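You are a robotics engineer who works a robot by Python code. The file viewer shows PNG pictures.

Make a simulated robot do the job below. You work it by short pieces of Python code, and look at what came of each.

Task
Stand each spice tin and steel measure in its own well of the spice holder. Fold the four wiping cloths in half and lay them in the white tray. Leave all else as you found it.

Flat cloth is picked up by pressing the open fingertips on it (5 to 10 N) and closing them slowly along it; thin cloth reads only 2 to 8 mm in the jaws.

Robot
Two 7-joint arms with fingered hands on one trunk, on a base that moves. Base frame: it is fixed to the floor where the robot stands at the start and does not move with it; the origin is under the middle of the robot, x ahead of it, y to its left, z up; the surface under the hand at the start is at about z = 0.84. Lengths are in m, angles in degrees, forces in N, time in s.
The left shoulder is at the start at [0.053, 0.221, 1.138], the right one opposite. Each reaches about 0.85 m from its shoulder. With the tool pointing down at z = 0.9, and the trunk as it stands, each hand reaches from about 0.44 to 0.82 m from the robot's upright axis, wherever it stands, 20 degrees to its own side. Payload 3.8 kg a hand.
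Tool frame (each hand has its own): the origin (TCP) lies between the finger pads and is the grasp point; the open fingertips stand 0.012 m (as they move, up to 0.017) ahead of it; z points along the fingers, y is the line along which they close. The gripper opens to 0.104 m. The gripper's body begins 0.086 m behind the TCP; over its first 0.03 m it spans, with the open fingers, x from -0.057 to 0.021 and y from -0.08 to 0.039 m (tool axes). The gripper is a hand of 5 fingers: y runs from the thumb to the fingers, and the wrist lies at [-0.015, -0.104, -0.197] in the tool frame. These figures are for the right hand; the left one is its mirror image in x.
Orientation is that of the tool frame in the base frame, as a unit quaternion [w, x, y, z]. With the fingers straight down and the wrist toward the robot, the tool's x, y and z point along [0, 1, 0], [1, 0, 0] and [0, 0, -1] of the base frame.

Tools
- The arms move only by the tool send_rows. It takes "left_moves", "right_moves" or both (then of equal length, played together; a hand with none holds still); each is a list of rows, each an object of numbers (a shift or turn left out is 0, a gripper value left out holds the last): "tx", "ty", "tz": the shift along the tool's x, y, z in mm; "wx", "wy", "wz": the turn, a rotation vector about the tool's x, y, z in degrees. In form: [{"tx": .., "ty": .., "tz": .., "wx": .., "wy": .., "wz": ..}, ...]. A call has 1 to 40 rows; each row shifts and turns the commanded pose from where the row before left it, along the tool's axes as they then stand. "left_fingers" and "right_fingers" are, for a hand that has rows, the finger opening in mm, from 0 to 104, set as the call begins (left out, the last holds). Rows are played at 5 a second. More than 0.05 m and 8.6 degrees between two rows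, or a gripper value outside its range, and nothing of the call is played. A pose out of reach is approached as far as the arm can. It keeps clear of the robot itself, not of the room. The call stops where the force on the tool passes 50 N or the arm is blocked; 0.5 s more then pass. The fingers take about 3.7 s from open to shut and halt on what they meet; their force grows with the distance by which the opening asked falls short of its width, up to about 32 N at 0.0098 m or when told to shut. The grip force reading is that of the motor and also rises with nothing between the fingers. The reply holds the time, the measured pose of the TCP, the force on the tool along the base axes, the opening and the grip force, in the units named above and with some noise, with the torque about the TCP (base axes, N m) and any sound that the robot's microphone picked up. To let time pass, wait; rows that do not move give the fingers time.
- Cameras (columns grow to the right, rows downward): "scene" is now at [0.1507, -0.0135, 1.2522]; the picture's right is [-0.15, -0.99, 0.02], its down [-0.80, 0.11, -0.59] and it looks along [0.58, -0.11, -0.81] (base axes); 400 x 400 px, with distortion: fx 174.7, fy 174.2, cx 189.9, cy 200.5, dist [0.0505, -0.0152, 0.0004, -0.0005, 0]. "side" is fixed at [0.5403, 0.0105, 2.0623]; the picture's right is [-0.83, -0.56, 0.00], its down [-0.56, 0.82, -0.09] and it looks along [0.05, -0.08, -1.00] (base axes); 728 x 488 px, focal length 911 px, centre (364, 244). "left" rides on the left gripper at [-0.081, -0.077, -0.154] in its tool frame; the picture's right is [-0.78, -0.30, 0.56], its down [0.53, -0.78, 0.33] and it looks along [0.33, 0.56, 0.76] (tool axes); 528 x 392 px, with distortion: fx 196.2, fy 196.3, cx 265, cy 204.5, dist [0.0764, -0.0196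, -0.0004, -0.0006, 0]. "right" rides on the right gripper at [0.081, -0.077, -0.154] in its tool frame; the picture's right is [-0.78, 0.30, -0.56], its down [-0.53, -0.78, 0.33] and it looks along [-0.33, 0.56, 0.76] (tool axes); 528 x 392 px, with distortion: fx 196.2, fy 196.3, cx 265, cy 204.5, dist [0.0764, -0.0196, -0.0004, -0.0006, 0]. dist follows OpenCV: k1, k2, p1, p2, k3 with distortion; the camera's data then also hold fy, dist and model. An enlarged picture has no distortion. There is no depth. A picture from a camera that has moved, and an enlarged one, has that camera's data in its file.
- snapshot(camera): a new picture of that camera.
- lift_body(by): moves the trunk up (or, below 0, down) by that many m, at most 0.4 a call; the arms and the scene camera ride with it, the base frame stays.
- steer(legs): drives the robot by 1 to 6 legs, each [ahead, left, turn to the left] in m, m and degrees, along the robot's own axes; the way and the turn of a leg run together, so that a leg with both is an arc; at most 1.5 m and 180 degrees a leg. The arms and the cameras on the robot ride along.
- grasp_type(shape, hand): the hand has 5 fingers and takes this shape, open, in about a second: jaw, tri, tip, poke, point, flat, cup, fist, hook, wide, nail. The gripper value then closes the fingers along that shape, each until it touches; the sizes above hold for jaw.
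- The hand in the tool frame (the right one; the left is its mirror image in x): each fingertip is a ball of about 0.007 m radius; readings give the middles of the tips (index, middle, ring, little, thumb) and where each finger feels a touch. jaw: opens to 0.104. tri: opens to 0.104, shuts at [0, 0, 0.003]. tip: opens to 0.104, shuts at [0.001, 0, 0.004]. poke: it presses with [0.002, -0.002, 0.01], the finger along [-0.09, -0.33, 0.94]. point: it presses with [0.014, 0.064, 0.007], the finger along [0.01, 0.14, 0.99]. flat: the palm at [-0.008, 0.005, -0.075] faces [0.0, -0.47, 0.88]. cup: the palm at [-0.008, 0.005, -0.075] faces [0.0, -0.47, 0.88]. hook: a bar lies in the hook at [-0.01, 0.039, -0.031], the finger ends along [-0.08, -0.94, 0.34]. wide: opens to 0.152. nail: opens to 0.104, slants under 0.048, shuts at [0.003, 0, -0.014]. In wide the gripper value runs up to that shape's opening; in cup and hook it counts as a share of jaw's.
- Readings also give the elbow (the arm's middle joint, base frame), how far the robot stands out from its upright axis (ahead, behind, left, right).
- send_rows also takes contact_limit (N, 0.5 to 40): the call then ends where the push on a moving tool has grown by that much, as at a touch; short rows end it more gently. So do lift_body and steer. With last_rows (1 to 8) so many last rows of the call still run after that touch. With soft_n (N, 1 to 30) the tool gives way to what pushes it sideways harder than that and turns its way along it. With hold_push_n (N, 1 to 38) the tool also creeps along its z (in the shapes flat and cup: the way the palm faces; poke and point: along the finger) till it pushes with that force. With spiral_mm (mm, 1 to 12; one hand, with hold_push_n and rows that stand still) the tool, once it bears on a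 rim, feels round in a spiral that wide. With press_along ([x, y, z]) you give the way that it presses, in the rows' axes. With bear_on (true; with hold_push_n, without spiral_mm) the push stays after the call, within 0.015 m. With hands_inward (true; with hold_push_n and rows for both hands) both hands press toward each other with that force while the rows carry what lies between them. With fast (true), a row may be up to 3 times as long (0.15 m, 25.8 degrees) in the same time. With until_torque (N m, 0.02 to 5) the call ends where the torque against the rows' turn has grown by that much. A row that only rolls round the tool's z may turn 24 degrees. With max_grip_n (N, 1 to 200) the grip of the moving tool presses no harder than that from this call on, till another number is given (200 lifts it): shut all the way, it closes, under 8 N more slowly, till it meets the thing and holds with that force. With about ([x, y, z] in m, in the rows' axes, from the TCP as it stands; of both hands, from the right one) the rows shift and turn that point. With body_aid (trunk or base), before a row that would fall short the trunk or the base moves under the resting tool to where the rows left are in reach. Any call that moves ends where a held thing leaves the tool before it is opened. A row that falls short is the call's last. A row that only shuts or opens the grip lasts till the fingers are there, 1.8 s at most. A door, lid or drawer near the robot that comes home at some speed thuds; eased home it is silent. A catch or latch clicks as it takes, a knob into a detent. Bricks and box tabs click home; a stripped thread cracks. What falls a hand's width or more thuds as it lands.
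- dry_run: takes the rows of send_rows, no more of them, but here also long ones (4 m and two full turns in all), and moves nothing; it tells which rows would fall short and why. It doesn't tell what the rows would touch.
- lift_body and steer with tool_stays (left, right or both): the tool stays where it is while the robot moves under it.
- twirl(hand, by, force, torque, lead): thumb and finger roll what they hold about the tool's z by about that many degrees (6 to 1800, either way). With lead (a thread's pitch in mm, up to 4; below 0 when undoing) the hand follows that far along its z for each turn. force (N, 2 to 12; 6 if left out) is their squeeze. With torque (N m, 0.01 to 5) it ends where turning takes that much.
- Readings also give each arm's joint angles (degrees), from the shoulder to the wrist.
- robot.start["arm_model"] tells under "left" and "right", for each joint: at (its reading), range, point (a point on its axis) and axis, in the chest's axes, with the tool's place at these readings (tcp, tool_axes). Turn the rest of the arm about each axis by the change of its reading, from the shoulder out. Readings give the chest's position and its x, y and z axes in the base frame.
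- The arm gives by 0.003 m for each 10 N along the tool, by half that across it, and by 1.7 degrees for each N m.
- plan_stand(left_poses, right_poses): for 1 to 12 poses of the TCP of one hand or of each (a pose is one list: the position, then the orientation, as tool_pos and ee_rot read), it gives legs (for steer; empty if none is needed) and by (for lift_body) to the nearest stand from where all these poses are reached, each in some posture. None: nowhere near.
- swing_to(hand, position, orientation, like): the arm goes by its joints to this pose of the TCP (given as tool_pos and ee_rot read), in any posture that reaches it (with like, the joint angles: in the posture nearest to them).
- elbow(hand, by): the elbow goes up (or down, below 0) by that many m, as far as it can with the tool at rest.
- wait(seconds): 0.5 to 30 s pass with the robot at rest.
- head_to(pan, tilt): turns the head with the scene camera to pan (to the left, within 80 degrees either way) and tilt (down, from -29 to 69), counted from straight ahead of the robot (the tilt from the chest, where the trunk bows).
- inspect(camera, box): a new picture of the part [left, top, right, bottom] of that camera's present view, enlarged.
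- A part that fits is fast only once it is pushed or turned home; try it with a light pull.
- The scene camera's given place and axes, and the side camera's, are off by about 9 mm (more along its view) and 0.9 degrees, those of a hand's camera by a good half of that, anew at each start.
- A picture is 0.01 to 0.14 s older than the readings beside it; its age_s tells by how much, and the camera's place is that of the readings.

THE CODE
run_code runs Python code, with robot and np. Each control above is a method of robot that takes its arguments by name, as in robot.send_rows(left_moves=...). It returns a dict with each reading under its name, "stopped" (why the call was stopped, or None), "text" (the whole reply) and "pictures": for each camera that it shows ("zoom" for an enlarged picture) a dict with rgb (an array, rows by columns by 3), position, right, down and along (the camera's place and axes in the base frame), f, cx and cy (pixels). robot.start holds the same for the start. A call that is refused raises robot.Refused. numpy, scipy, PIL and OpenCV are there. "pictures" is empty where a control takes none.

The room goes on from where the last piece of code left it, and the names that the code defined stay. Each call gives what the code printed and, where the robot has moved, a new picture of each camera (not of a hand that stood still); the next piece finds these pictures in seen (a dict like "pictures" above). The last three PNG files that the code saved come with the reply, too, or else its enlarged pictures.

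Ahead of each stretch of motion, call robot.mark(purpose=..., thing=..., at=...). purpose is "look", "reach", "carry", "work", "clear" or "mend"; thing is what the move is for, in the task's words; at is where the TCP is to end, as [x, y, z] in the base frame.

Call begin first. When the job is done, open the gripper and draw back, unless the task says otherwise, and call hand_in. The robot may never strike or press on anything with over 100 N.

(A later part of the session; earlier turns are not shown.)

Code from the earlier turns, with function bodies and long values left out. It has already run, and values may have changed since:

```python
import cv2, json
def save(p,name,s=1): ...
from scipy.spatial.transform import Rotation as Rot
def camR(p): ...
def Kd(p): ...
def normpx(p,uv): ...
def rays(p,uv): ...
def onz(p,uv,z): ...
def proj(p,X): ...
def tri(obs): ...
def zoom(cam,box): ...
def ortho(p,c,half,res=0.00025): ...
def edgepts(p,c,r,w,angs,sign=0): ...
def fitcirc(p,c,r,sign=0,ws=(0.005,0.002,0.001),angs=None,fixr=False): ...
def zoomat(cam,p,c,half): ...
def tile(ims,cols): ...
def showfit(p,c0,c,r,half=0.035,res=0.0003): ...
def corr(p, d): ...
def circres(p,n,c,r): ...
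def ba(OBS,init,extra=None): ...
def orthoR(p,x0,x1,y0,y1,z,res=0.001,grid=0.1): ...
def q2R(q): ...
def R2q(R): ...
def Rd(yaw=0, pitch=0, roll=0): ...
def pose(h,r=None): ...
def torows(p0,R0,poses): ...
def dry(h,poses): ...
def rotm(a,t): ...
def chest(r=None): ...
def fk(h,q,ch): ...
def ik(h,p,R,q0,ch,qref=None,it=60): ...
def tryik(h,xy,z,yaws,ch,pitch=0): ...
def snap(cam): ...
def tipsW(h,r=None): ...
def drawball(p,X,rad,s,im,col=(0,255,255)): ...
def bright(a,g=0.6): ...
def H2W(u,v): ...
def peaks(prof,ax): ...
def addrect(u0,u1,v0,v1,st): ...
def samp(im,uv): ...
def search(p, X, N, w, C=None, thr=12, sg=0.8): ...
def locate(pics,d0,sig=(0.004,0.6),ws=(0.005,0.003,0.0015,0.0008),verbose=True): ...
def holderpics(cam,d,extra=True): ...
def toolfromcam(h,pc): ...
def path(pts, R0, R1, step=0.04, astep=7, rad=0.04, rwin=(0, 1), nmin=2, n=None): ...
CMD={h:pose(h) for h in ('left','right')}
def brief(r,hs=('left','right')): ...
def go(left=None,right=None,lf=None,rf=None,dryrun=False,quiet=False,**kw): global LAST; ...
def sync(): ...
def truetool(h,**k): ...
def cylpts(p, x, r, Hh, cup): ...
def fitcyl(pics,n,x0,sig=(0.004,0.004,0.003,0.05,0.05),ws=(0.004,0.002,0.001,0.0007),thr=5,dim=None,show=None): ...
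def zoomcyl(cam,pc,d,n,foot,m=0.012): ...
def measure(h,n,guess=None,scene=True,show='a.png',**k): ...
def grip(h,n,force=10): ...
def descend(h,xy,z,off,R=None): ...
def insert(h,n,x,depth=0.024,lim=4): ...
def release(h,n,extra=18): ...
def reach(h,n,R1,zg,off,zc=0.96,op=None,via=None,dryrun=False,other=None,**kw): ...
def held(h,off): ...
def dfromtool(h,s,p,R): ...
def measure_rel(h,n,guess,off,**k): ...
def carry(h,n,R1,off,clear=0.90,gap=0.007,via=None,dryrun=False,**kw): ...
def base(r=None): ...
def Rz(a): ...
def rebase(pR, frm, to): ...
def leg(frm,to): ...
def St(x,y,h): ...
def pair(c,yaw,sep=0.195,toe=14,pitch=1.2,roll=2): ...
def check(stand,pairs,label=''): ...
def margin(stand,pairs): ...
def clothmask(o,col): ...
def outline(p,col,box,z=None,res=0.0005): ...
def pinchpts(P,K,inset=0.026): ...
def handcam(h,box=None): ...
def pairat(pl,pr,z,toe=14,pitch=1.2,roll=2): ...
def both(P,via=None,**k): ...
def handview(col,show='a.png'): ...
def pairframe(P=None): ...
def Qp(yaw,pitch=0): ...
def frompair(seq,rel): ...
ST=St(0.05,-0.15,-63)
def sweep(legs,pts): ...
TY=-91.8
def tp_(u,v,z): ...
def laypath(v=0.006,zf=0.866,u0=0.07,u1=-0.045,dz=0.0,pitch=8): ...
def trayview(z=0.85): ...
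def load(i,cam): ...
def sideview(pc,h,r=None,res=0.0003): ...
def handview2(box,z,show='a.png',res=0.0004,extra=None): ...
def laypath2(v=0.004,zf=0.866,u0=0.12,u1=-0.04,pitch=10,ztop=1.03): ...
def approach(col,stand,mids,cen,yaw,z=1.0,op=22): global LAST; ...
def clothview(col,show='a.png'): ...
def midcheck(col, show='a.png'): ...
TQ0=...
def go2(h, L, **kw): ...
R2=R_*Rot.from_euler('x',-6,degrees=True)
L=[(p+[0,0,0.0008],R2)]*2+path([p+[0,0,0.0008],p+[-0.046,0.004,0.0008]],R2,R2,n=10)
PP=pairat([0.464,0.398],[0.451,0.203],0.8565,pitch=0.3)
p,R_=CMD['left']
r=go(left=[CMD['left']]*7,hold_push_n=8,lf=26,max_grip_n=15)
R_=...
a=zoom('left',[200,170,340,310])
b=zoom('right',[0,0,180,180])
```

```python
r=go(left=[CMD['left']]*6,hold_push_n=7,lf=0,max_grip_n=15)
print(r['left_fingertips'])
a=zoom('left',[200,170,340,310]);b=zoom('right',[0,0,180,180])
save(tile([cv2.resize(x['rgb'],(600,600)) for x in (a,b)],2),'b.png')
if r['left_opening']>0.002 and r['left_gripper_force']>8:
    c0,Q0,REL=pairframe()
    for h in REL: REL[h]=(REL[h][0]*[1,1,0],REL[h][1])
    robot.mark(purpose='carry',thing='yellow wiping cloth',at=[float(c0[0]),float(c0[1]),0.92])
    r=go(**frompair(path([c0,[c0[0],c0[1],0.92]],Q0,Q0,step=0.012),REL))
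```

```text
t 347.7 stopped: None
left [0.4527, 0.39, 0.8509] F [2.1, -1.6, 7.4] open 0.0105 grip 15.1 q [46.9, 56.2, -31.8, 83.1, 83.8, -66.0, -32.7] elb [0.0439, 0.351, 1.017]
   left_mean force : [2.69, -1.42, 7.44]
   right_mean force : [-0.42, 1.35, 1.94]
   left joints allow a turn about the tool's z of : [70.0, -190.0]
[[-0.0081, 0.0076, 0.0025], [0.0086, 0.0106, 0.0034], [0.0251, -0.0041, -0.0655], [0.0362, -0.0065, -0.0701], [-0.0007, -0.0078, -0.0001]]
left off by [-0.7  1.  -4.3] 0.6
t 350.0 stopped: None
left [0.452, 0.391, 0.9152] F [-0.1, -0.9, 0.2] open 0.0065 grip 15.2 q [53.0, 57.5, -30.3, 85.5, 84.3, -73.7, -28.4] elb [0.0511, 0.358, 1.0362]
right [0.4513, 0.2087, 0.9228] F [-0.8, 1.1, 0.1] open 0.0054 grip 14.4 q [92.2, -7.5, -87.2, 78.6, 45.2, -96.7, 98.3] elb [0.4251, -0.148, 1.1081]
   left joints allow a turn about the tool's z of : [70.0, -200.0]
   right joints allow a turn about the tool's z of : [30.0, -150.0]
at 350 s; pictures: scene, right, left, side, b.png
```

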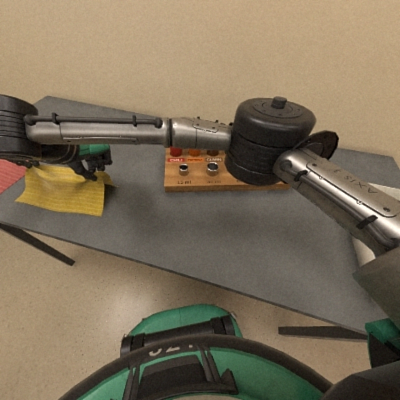

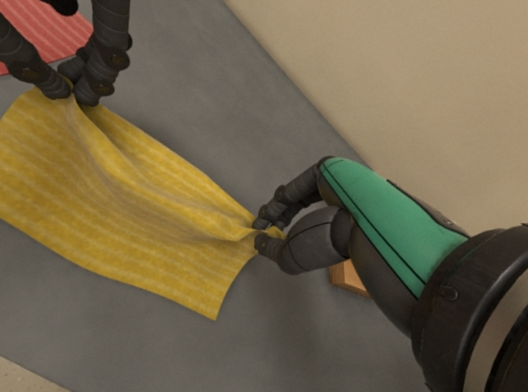

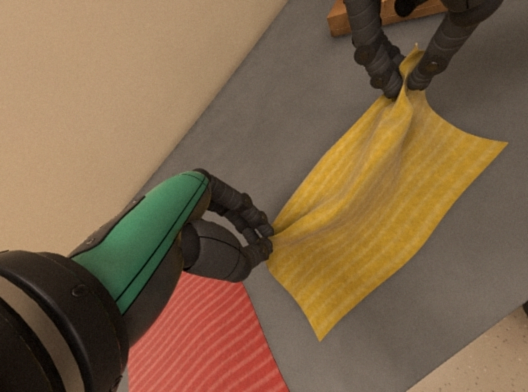

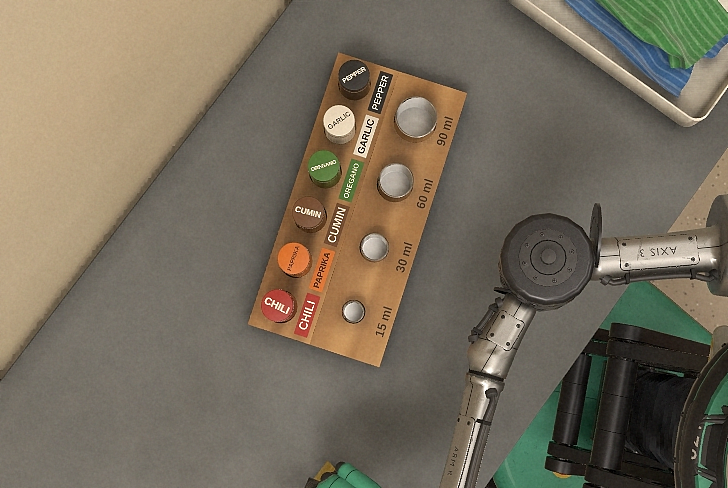

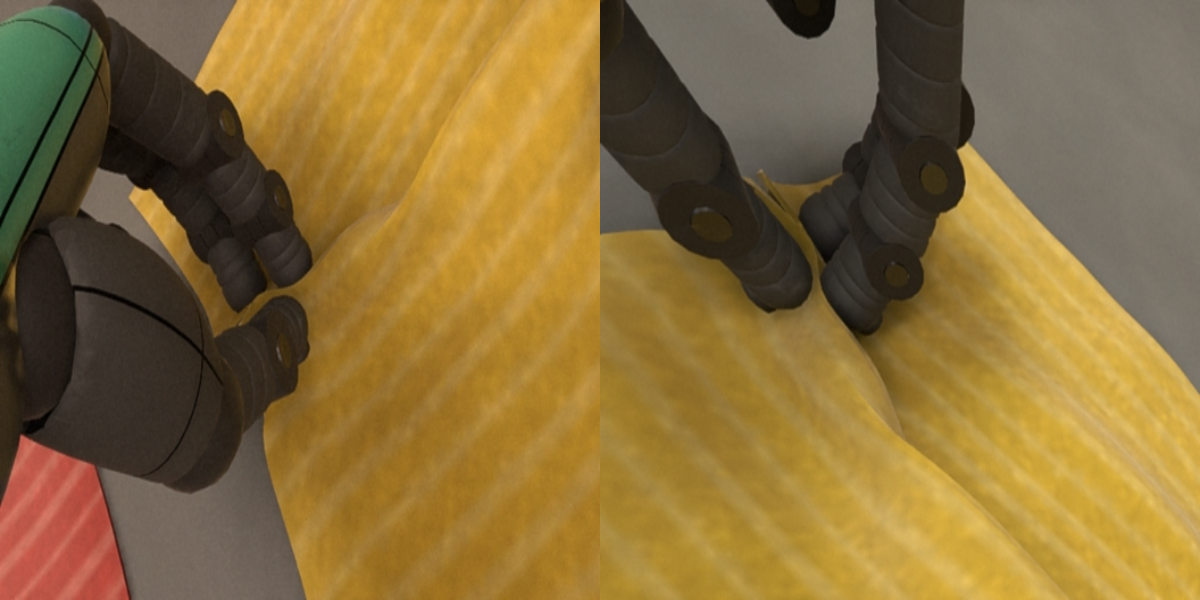

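```python
c0,Q0,REL=pairframe()
for h in REL: REL[h]=(REL[h][0]*[1,1,0]+[0,0.002*(1 if h=='left' else -1),0],REL[h][1])
he=rebase((np.array([0.492,-0.60,1.085]),Qp(-92.3)),ST,base());print(c0,he[0],he[1].as_euler('zyx',degrees=True))
s=path([c0,[c0[0],c0[1],1.02],he[0]],Q0,he[1],step=0.02,rad=0.05,rwin=(0.35,1))
PA=frompair(s,REL);rr=go(**PA,dryrun=True)
legs=[leg(base(),ST)];sw=sweep(legs,[PA['left'][-1][0],PA['right'][-1][0]]);print(np.round(legs,3),sw[:,3].max())
assert 'every row' in rr['text'] and sw[:,3].max()<0.8
robot.mark(purpose='carry',thing='yellow wiping cloth',at=[0.484,-0.51,0.885])
r=go(**PA)
assert not r['stopped']
LAST=robot.steer(legs=legs);sync();brief(LAST);print(LAST['robot x, y, heading'])
c0,Q0,REL=pairframe();print(c0,Q0.as_euler('zyx',degrees=True),{h:REL[h][0] for h in REL})
c=zoom('scene',[0,40,180,220]);save(c,'b.png',2)
```

```text
[0.4532 0.3045 0.9179] [0.5362 0.2727 1.085 ] [-6.4  0.  -0. ]
13 rows; ['every row is in reach']
[[ -0.001  -0.017 -85.9  ]] 0.747
t 353.1 stopped: None
left [0.5437, 0.3607, 1.0846] F [-0.1, -0.2, -0.1] open 0.0065 grip 15.5 q [88.5, 35.5, -37.6, 58.6, 77.0, -92.4, -29.9] elb [0.185, 0.3251, 1.119]
right [0.5251, 0.175, 1.0863] F [-0.9, 0.6, 0.7] open 0.0051 grip 15.5 q [116.3, -1.7, -87.4, 70.8, 67.8, -96.8, 89.8] elb [0.43, -0.1781, 1.23]
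   left joints allow a turn about the tool's z of : [20.0, -140.0]
   right joints allow a turn about the tool's z of : [40.0, -130.0]
t 357.1 stopped: None
left [0.5826, -0.6038, 1.0845] F [-0.3, -0.2, 0.3] open 0.0061 grip 15.6 q [88.5, 35.5, -37.6, 58.6, 76.9, -92.4, -29.8] elb [0.5212, -0.2491, 1.1191]
right [0.3964, -0.599, 1.0868] F [0.4, 0.6, 0.0] open 0.0054 grip 14.8 q [116.3, -1.7, -87.3, 70.8, 67.8, -96.8, 89.7] elb [0.0369, -0.529, 1.2301]
[0.0467, -0.1556, -62.7]
[ 0.4915 -0.5964  1.0844] [-90.2436   0.      -0.    ] {'left': array([-0.    ,  0.0941,  0.0006]), 'right': array([-0.    , -0.0941, -0.0006])}
at 357 s; pictures: scene, right, left, side, b.png
```

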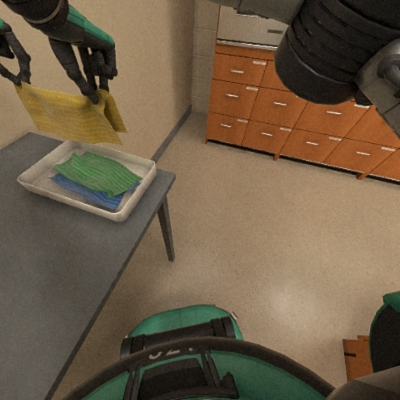

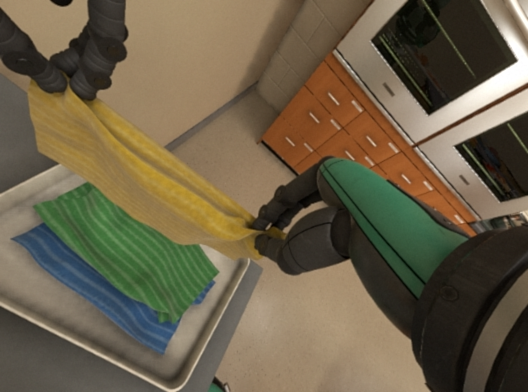

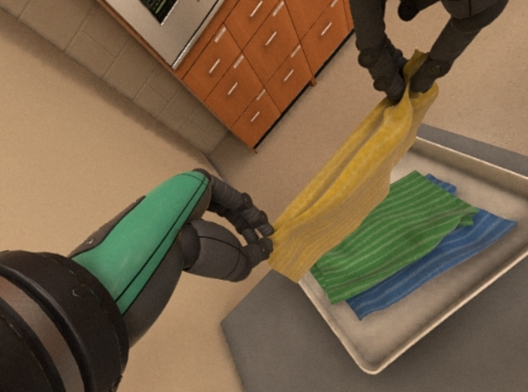

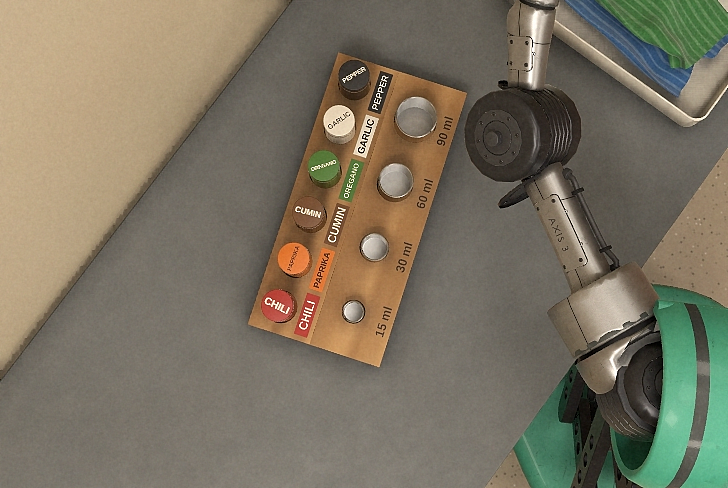

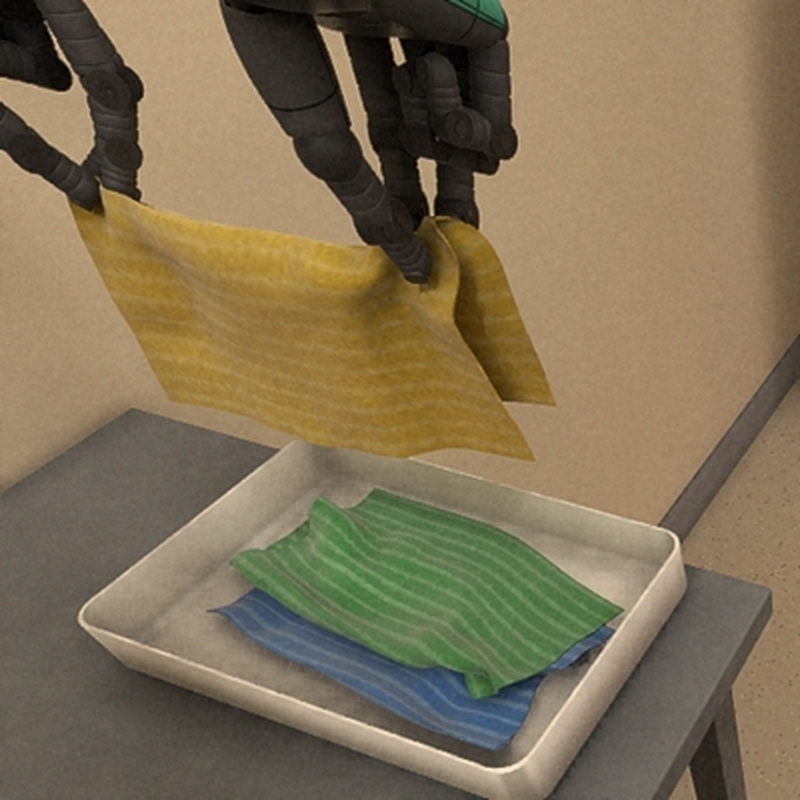

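```python
for h in REL: REL[h]=(REL[h][0]*[1,1,0],REL[h][1])
pa=laypath2(v=0.0,zf=0.883,u0=0.12,u1=-0.055,pitch=10,ztop=1.03)
rr=go(**pa,dryrun=True)
if 'every row' in rr['text']:
    robot.mark(purpose='carry',thing='yellow wiping cloth',at=[float(x) for x in tp_(-0.055,0.0,0.883)])
    go(**pa); trayview()
```

```text
32 rows; ['every row is in reach']
t 364.0 stopped: None
left [0.577, -0.5139, 0.882] F [-1.3, -0.1, 0.1] open 0.0061 grip 14.8 q [38.5, 58.6, -23.4, 91.9, 89.5, -61.4, -38.6] elb [0.534, -0.08, 1.0132]
right [0.3912, -0.5033, 0.8862] F [0.7, 0.9, 0.3] open 0.0054 grip 15.2 q [88.1, -8.2, -94.6, 86.3, 35.9, -106.2, 111.5] elb [0.0682, -0.517, 1.0869]
   left joints allow a turn about the tool's z of : [140.0, -190.0]
   right joints allow a turn about the tool's z of : [40.0, -190.0]
at 364 s; pictures: scene, right, left, side, a.png, b.png
```

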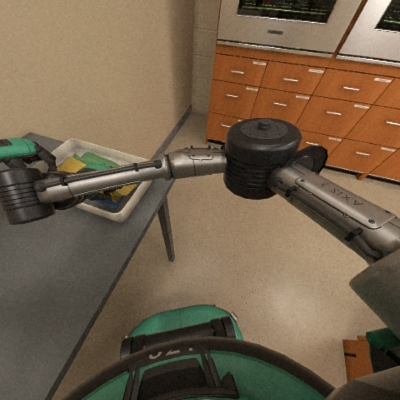

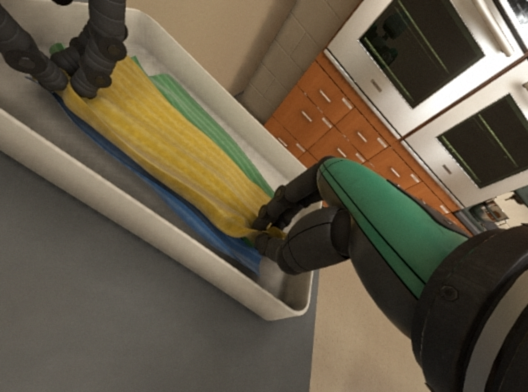

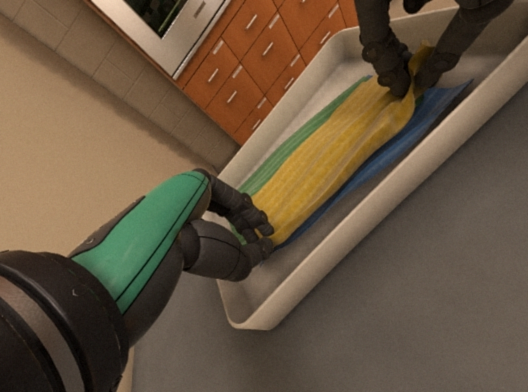

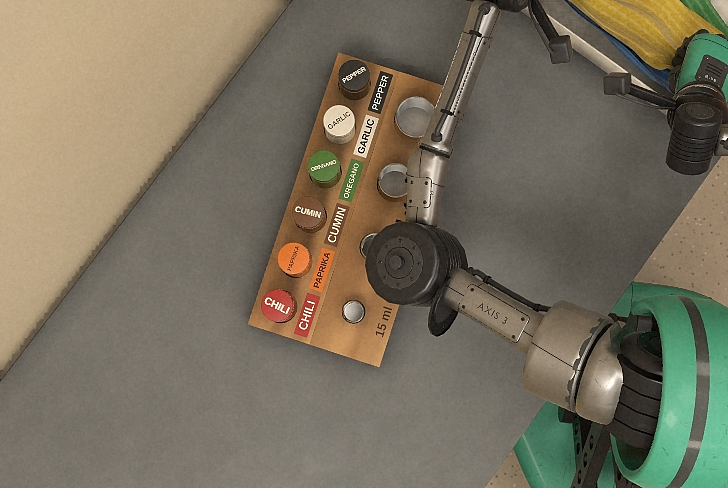

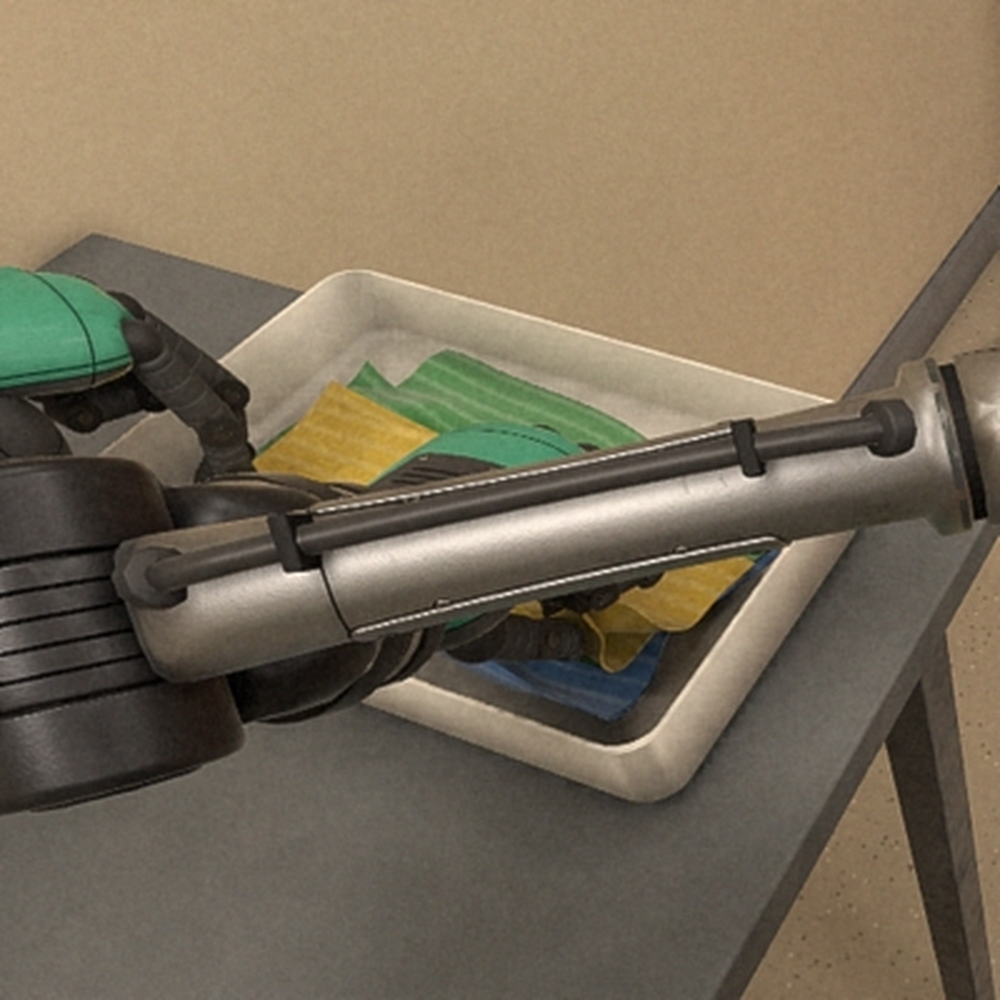

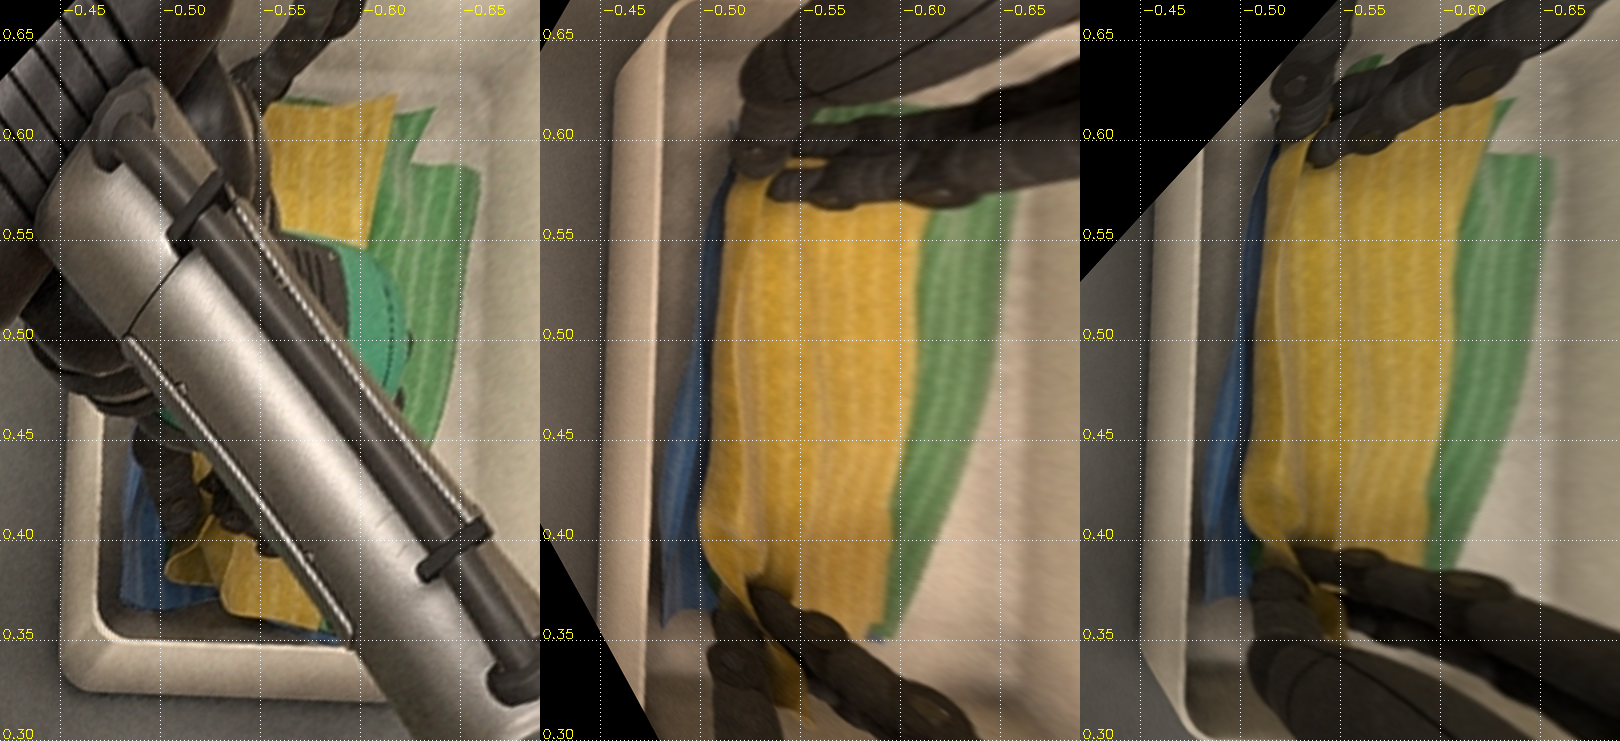

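```python
c0,Q0,REL=pairframe()
robot.mark(purpose='clear',thing='yellow wiping cloth',at=[float(c0[0]),float(c0[1])-0.01,1.04])
go(left=[CMD['left']]*3,right=[CMD['right']]*3,lf=14,rf=14)
s1=path([c0,c0+[0,.012,.011],c0+[0,.028,.035],c0+[0,.03,.07]],Q0,Qp(TY,5),step=0.008,rad=0.02); s2=path([s1[-1][0],c0+[0,-.02,.16]],Qp(TY,5),Qp(TY+3),step=0.03); go(**frompair(s1+s2,REL)); trayview()
a=zoom('left',[285,140,485,310]);b=zoom('right',[40,145,240,325]);save(tile([a['rgb'],b['rgb']],2),'c.png',1.7)
```

```text
t 365.4 stopped: None
left [0.5773, -0.5139, 0.8819] F [-0.3, 0.0, 0.1] open 0.0153 grip 0.1 q [38.6, 58.5, -23.4, 91.9, 89.5, -61.5, -38.6] elb [0.534, -0.08, 1.0132]
right [0.3911, -0.5036, 0.8863] F [0.0, 1.0, 0.2] open 0.0153 grip 0.0 q [88.1, -8.1, -94.6, 86.3, 35.9, -106.2, 111.5] elb [0.0682, -0.517, 1.0869]
   left_mean force : [-0.64, 0.03, 0.15]
   right_mean force : [0.15, 0.88, 0.29]
   left joints allow a turn about the tool's z of : [140.0, -190.0]
   right joints allow a turn about the tool's z of : [40.0, -190.0]
t 369.7 stopped: None
left [0.5777, -0.5283, 1.0421] F [-0.4, -0.2, 0.0] open 0.0153 grip 0.1 q [61.5, 56.9, -25.1, 91.4, 87.4, -78.3, -24.3] elb [0.551, -0.1249, 1.0601]
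right [0.3919, -0.5294, 1.047] F [-0.4, 0.6, -0.1] open 0.0153 grip 0.0 q [113.9, -4.5, -90.4, 87.0, 58.9, -103.5, 104.4] elb [0.0509, -0.524, 1.217]
   left joints allow a turn about the tool's z of : [80.0, -210.0]
   right joints allow a turn about the tool's z of : [50.0, -180.0]
at 370 s; pictures: scene, right, left, side, a.png, b.png, c.png
```

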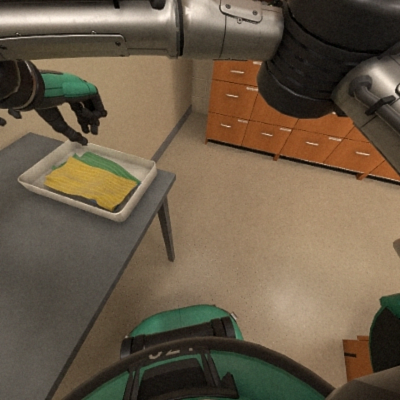

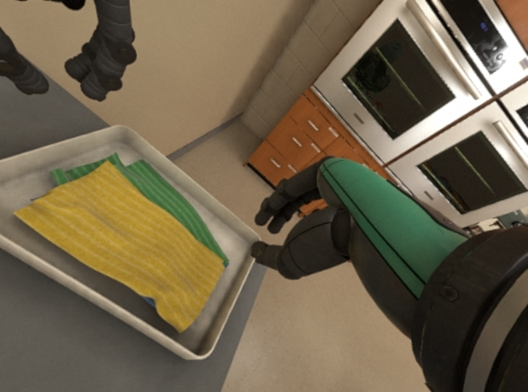

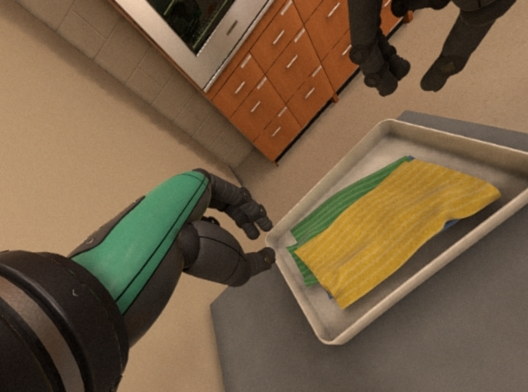

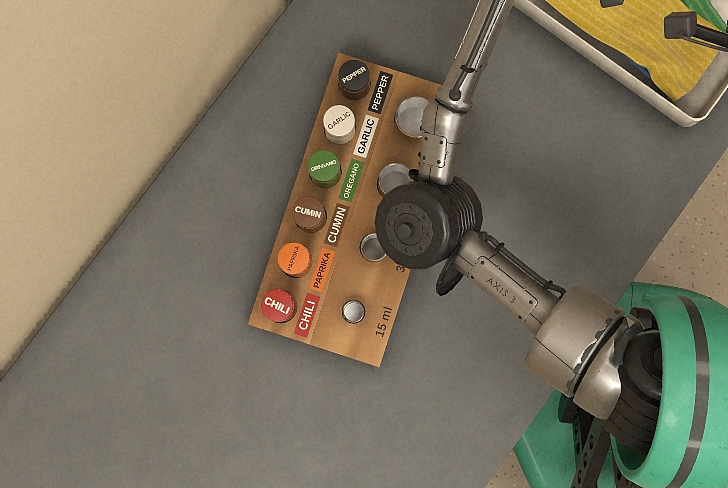

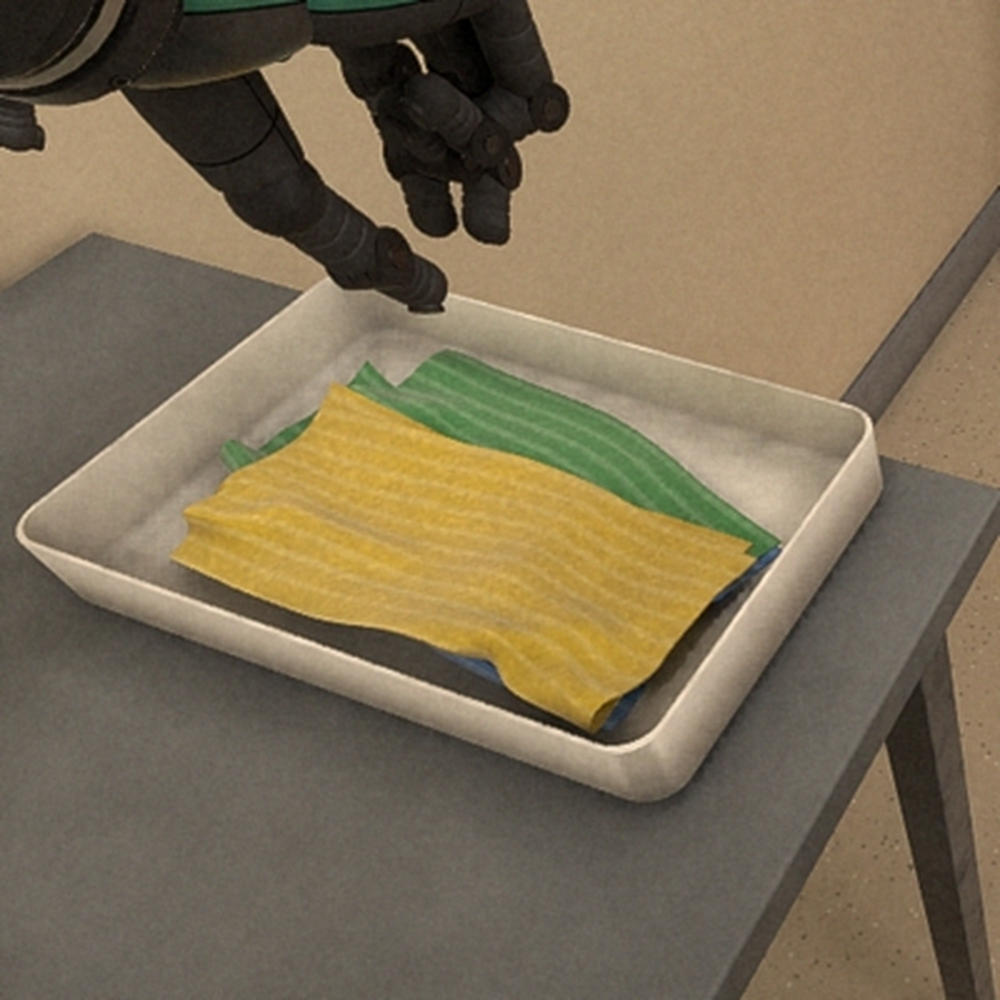

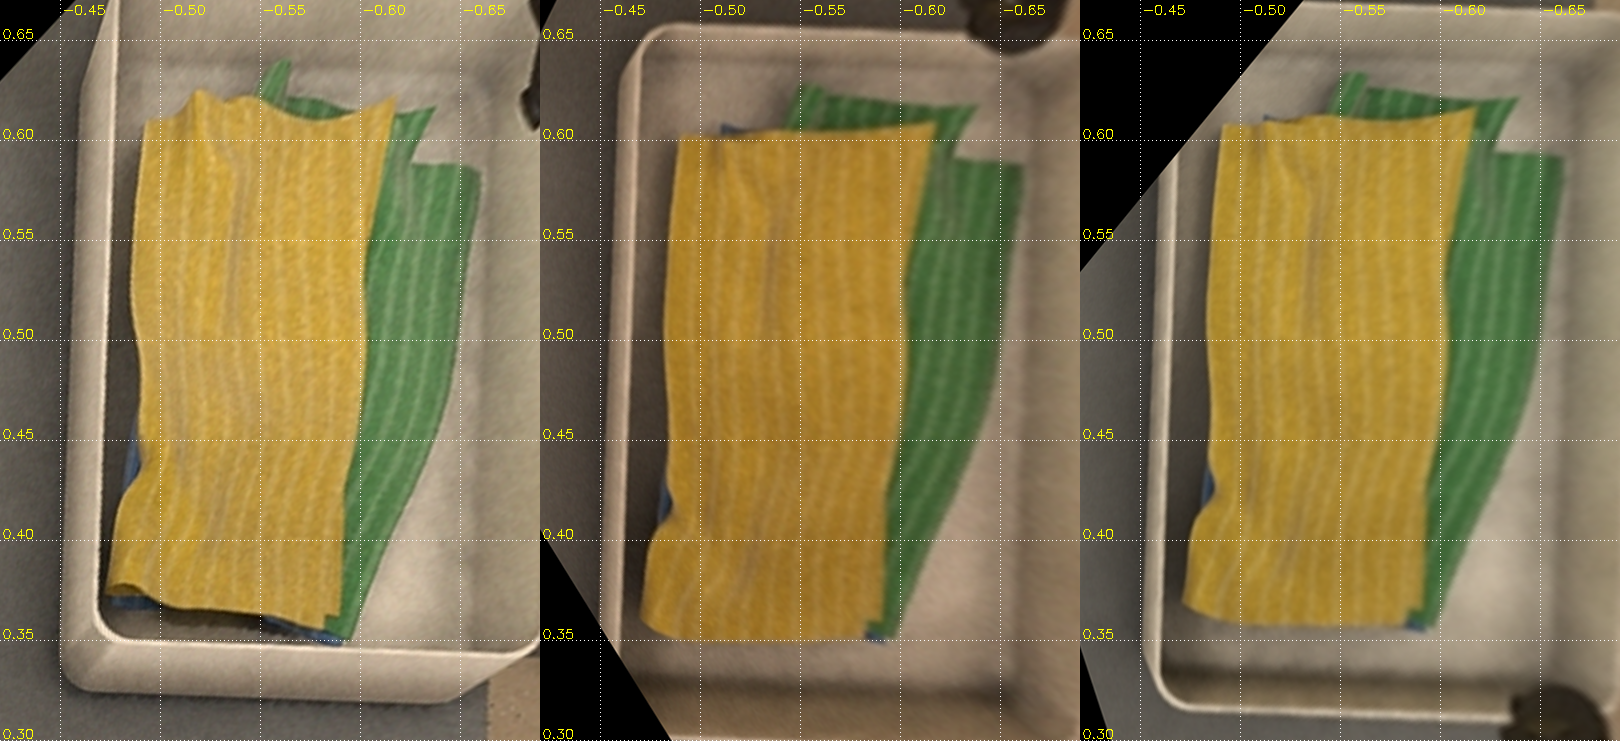

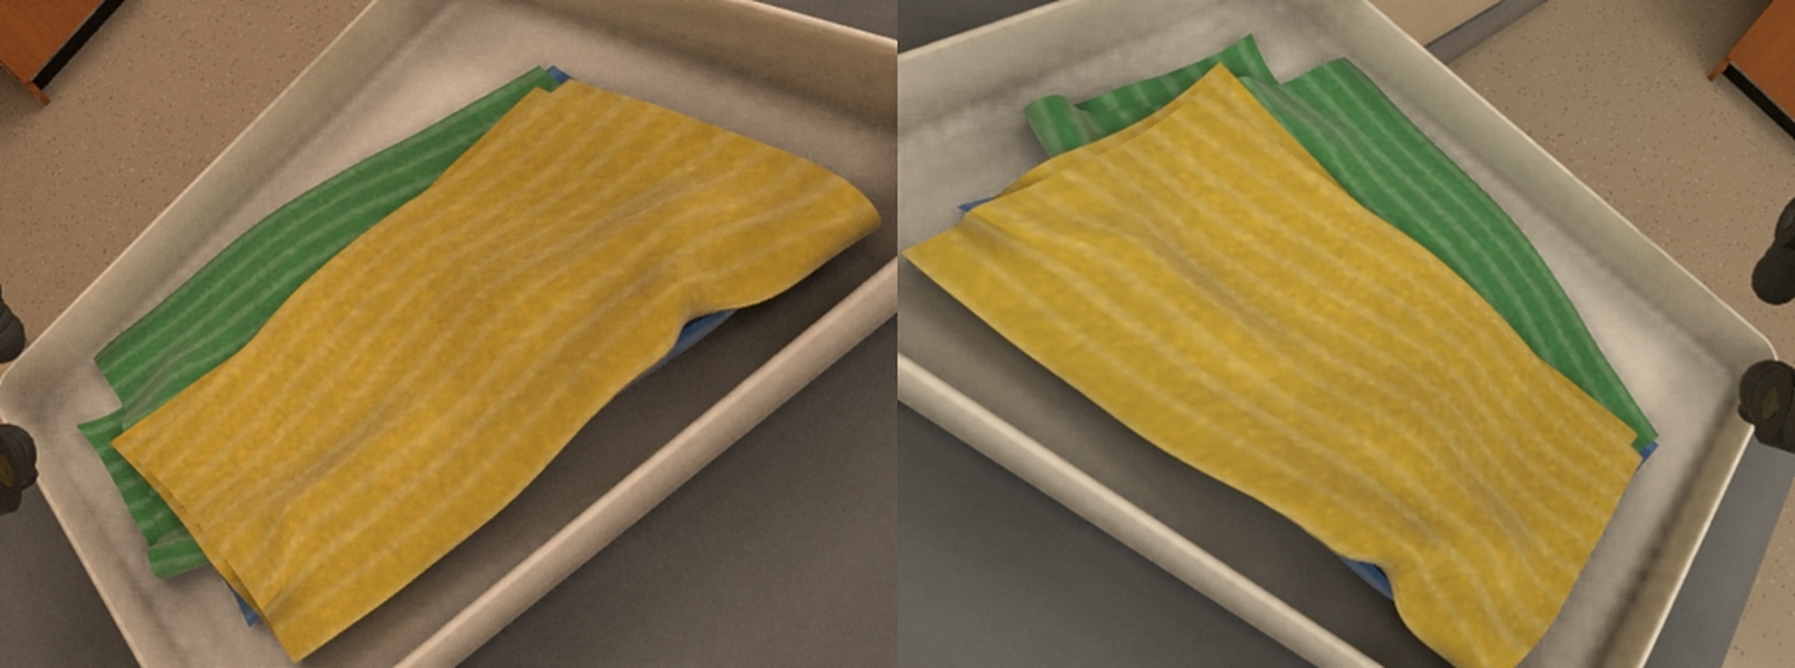

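```python
SR=St(0.06,0.18,24);cur=base()
seq={'left':[],'right':[]}
for z in (1.02,0.93,0.852):
    PP=pairat([0.475,0.703],[0.468,0.507],z,pitch=0.2)
    for h in seq: seq[h].append(rebase(PP[h],SR,cur))
r=robot.dry_run(**{h+'_moves':torows(*CMD[h],seq[h]) for h in seq});print([l for l in r['text'].split('\n') if 'fingertips' not in l])
legs=[leg(cur,SR)];sw=sweep(legs,[CMD['left'][0],CMD['right'][0]]);print(np.round(legs,3),sw[:,[0,3,5]].max(0),sw[:,0].min())
mid=St(0.05,0.01,-20);legs2=[leg(cur,mid),leg(mid,SR)];sw2=sweep(legs2,[CMD['left'][0],CMD['right'][0]]);print(np.round(legs2,3),sw2[:,[0,3,5]].max(0))
use=legs if sw[:,3].max()<0.79 and sw[:,0].max()<0.125 else legs2
assert 'every row' in r['text'] and sw2[:,3].max()<0.8
robot.mark(purpose='reach',thing='red wiping cloth',at=[0.471,0.605,0.853])
LAST=robot.steer(legs=use);sync();brief(LAST);print(LAST['robot x, y, heading'])
out=clothview('red')
```

```text
['every row is in reach']
[[-0.108  0.354 86.6  ]] [0.119 0.764 0.625] 0.06
[[-0.109  0.13  42.6  ]
 [ 0.016  0.174 44.   ]] [0.072 0.708 0.569]
t 374.1 stopped: None
left [0.4845, 0.6722, 1.0423] F [-0.2, -0.1, 0.3] open 0.0153 grip 0.0 q [61.5, 56.9, -25.1, 91.6, 87.4, -78.3, -24.3] elb [0.08, 0.6799, 1.06]
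right [0.4696, 0.4869, 1.0459] F [-0.9, -0.1, 0.0] open 0.0153 grip 0.0 q [113.8, -4.4, -90.4, 87.2, 58.9, -103.5, 104.5] elb [0.437, 0.1471, 1.216]
   cut short : leg 1
[0.0659, 0.1743, 22.6]
scene [[0.586, 0.725], [0.582, 0.481], [0.335, 0.487], [0.34, 0.732]] ({'left': array([0.4644, 0.7003]), 'right': array([0.4604, 0.5028])}, np.float64(-1.4509506356716402))
left [[0.596, 0.731], [0.594, 0.484], [0.382, 0.49], [0.376, 0.736]] ({'left': array([0.4858, 0.7066]), 'right': array([0.4831, 0.505 ])}, np.float64(-1.524874741500193))
right [[0.591, 0.732], [0.586, 0.488], [0.35, 0.492], [0.465, 0.734]] ({'left': array([0.5275, 0.703 ]), 'right': array([0.4658, 0.5087])}, np.float64(-0.9482573483678578))
at 374 s; pictures: scene, right, left, side, a.png
```

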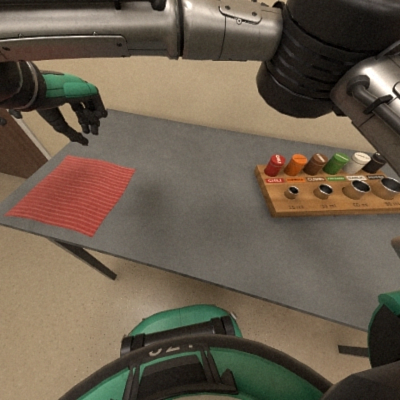

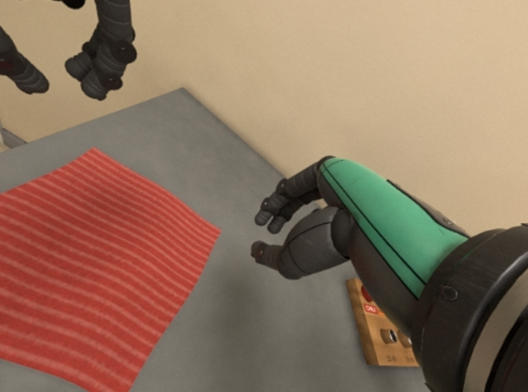

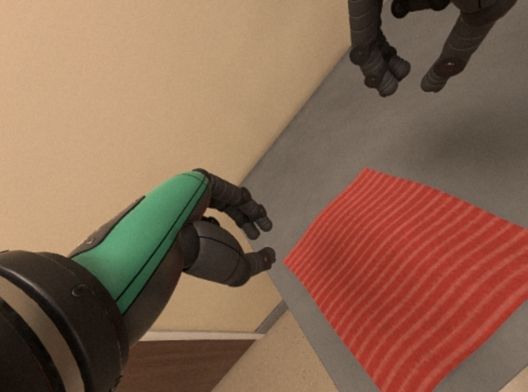

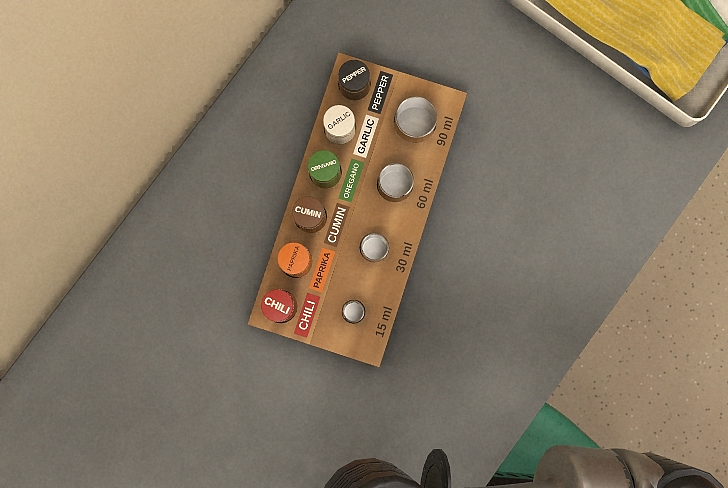

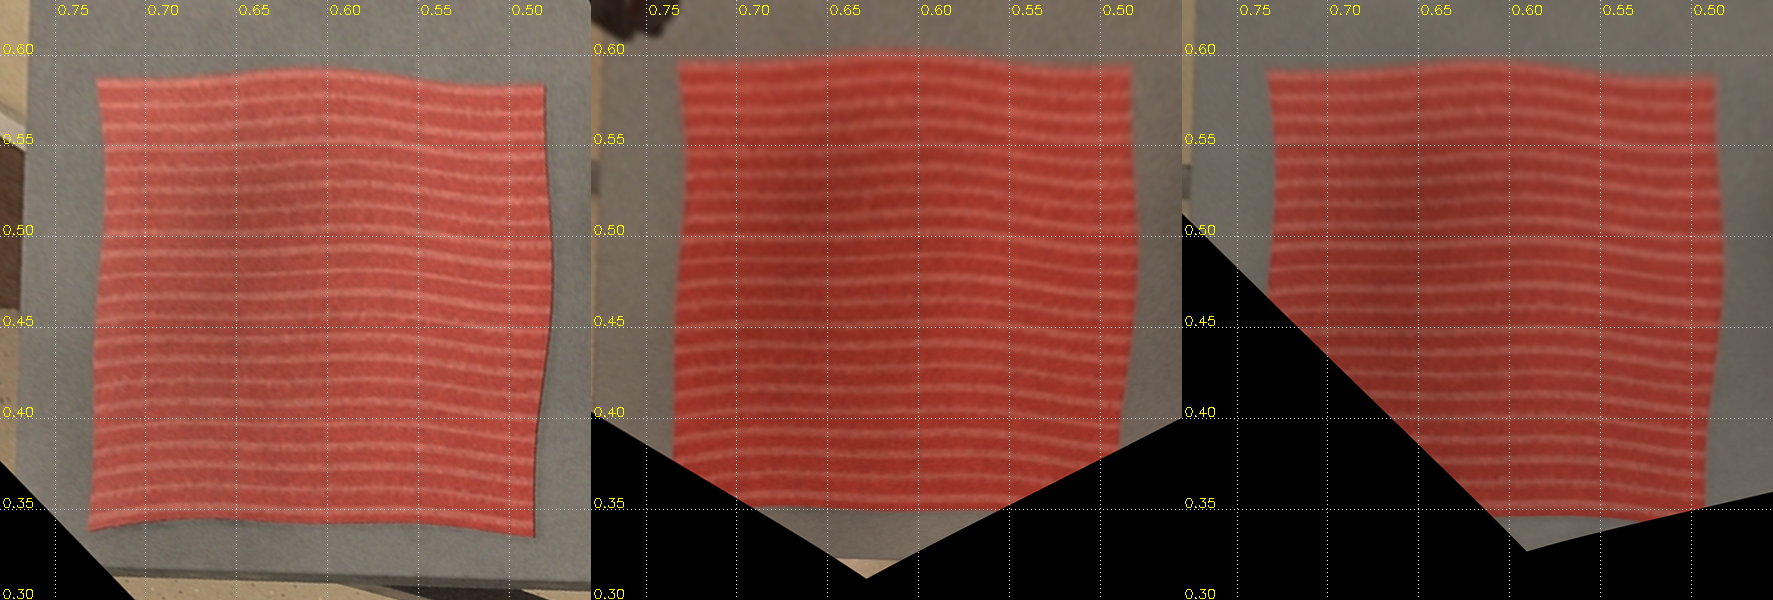

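```python
print(LAST['text'])
```

```text
clock: 374.1
left_tool_pos: [0.4845, 0.6722, 1.0423]
left_ee_rot: [0.063, 0.827, 0.556, 0.056]
left_force: [-0.2, -0.1, 0.3]
left_ft_torque: [0.03, 0.0, 0.03]
left_opening: 0.0153
left_gripper_force: 0.0
left_shape: tri
left_fingertips: [[-0.0093, 0.0135, 0.0037], [0.0089, 0.0135, 0.0035], [0.0252, -0.0067, -0.0549], [0.0375, -0.0081, -0.0617], [-0.0004, -0.0148, 0.0025]]
left_joint angles: [61.5, 56.9, -25.1, 91.6, 87.4, -78.3, -24.3]
left_elbow: [0.08, 0.6799, 1.06]
right_tool_pos: [0.4696, 0.4869, 1.0459]
right_ee_rot: [0.062, 0.678, 0.728, 0.076]
right_force: [-0.9, -0.1, 0.0]
right_ft_torque: [0.01, -0.11, -0.01]
right_opening: 0.0153
right_gripper_force: 0.0
right_shape: tri
right_fingertips: [[0.0074, 0.0143, 0.0041], [-0.0094, 0.0142, 0.0042], [-0.0254, -0.0063, -0.0556], [-0.0355, -0.008, -0.0622], [0.0, -0.0159, 0.003]]
right_joint angles: [113.8, -4.4, -90.4, 87.2, 58.9, -103.5, 104.5]
right_elbow: [0.437, 0.1471, 1.216]
trunk travel left (down, up): [-0.219, 0.237]
robot x, y, heading: [0.0659, 0.1743, 22.6]
stands out: [0.62, 0.38, 0.53, 0.33]
chest position: [0.078, 0.1832, 1.1461]
chest axes: [[0.9145, 0.3766, -0.148], [-0.3809, 0.9246, -0.0006], [0.1366, 0.0569, 0.989]]
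head pan, tilt: [-8.6, 45.3]
cut short: leg 1
at 374 s; pictures: none, as the robot has not moved
```

```python
PP=pairat([0.485,0.7055],[0.468,0.5085],0.860,pitch=0.3)
pa=both(PP,via=np.array([0,0,0.05]),step=0.022)
rr=go(**pa,dryrun=True)
if 'every row' in rr['text']:
    r=go(**pa,lf=56,rf=56);print(r['left_fingertips'],r['right_fingertips'],r['left_ft_torque'],r['right_ft_torque'])
    TQ0={h:np.array(r[h+'_ft_torque']) for h in ('left','right')}
    midcheck('red')
```

```text
11 rows; ['every row is in reach']
t 376.8 stopped: None
left [0.4827, 0.698, 0.8597] F [0.1, -0.1, 0.2] open 0.0541 grip 0.1 q [49.1, 53.0, -31.1, 81.3, 81.2, -68.8, -32.1] elb [0.0759, 0.663, 1.0142]
right [0.4668, 0.5052, 0.8627] F [-0.6, 0.5, 0.2] open 0.0541 grip 0.1 q [88.2, -3.9, -93.3, 81.8, 43.0, -91.0, 101.5] elb [0.4432, 0.1469, 1.087]
   left joints allow a turn about the tool's z of : [60.0, -190.0]
   right joints allow a turn about the tool's z of : [40.0, -150.0]
[[-0.0087, 0.0345, 0.0037], [0.0088, 0.035, 0.0036], [0.0252, -0.0067, -0.0549], [0.0375, -0.0081, -0.0617], [0.0003, -0.0363, 0.0031]] [[0.0076, 0.0337, 0.0037], [-0.0093, 0.0348, 0.004], [-0.0254, -0.0063, -0.0556], [-0.0355, -0.008, -0.0622], [-0.0001, -0.0364, 0.0028]] [0.03, 0.02, 0.01] [-0.08, -0.07, -0.05]
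left tcp [0.4857 0.705  0.8602] tips z [0.857  0.8565 0.8569]
right tcp [0.4678 0.5082 0.8597] tips z [0.8565 0.8556 0.8566]
at 377 s; pictures: scene, right, left, side, a.png
```

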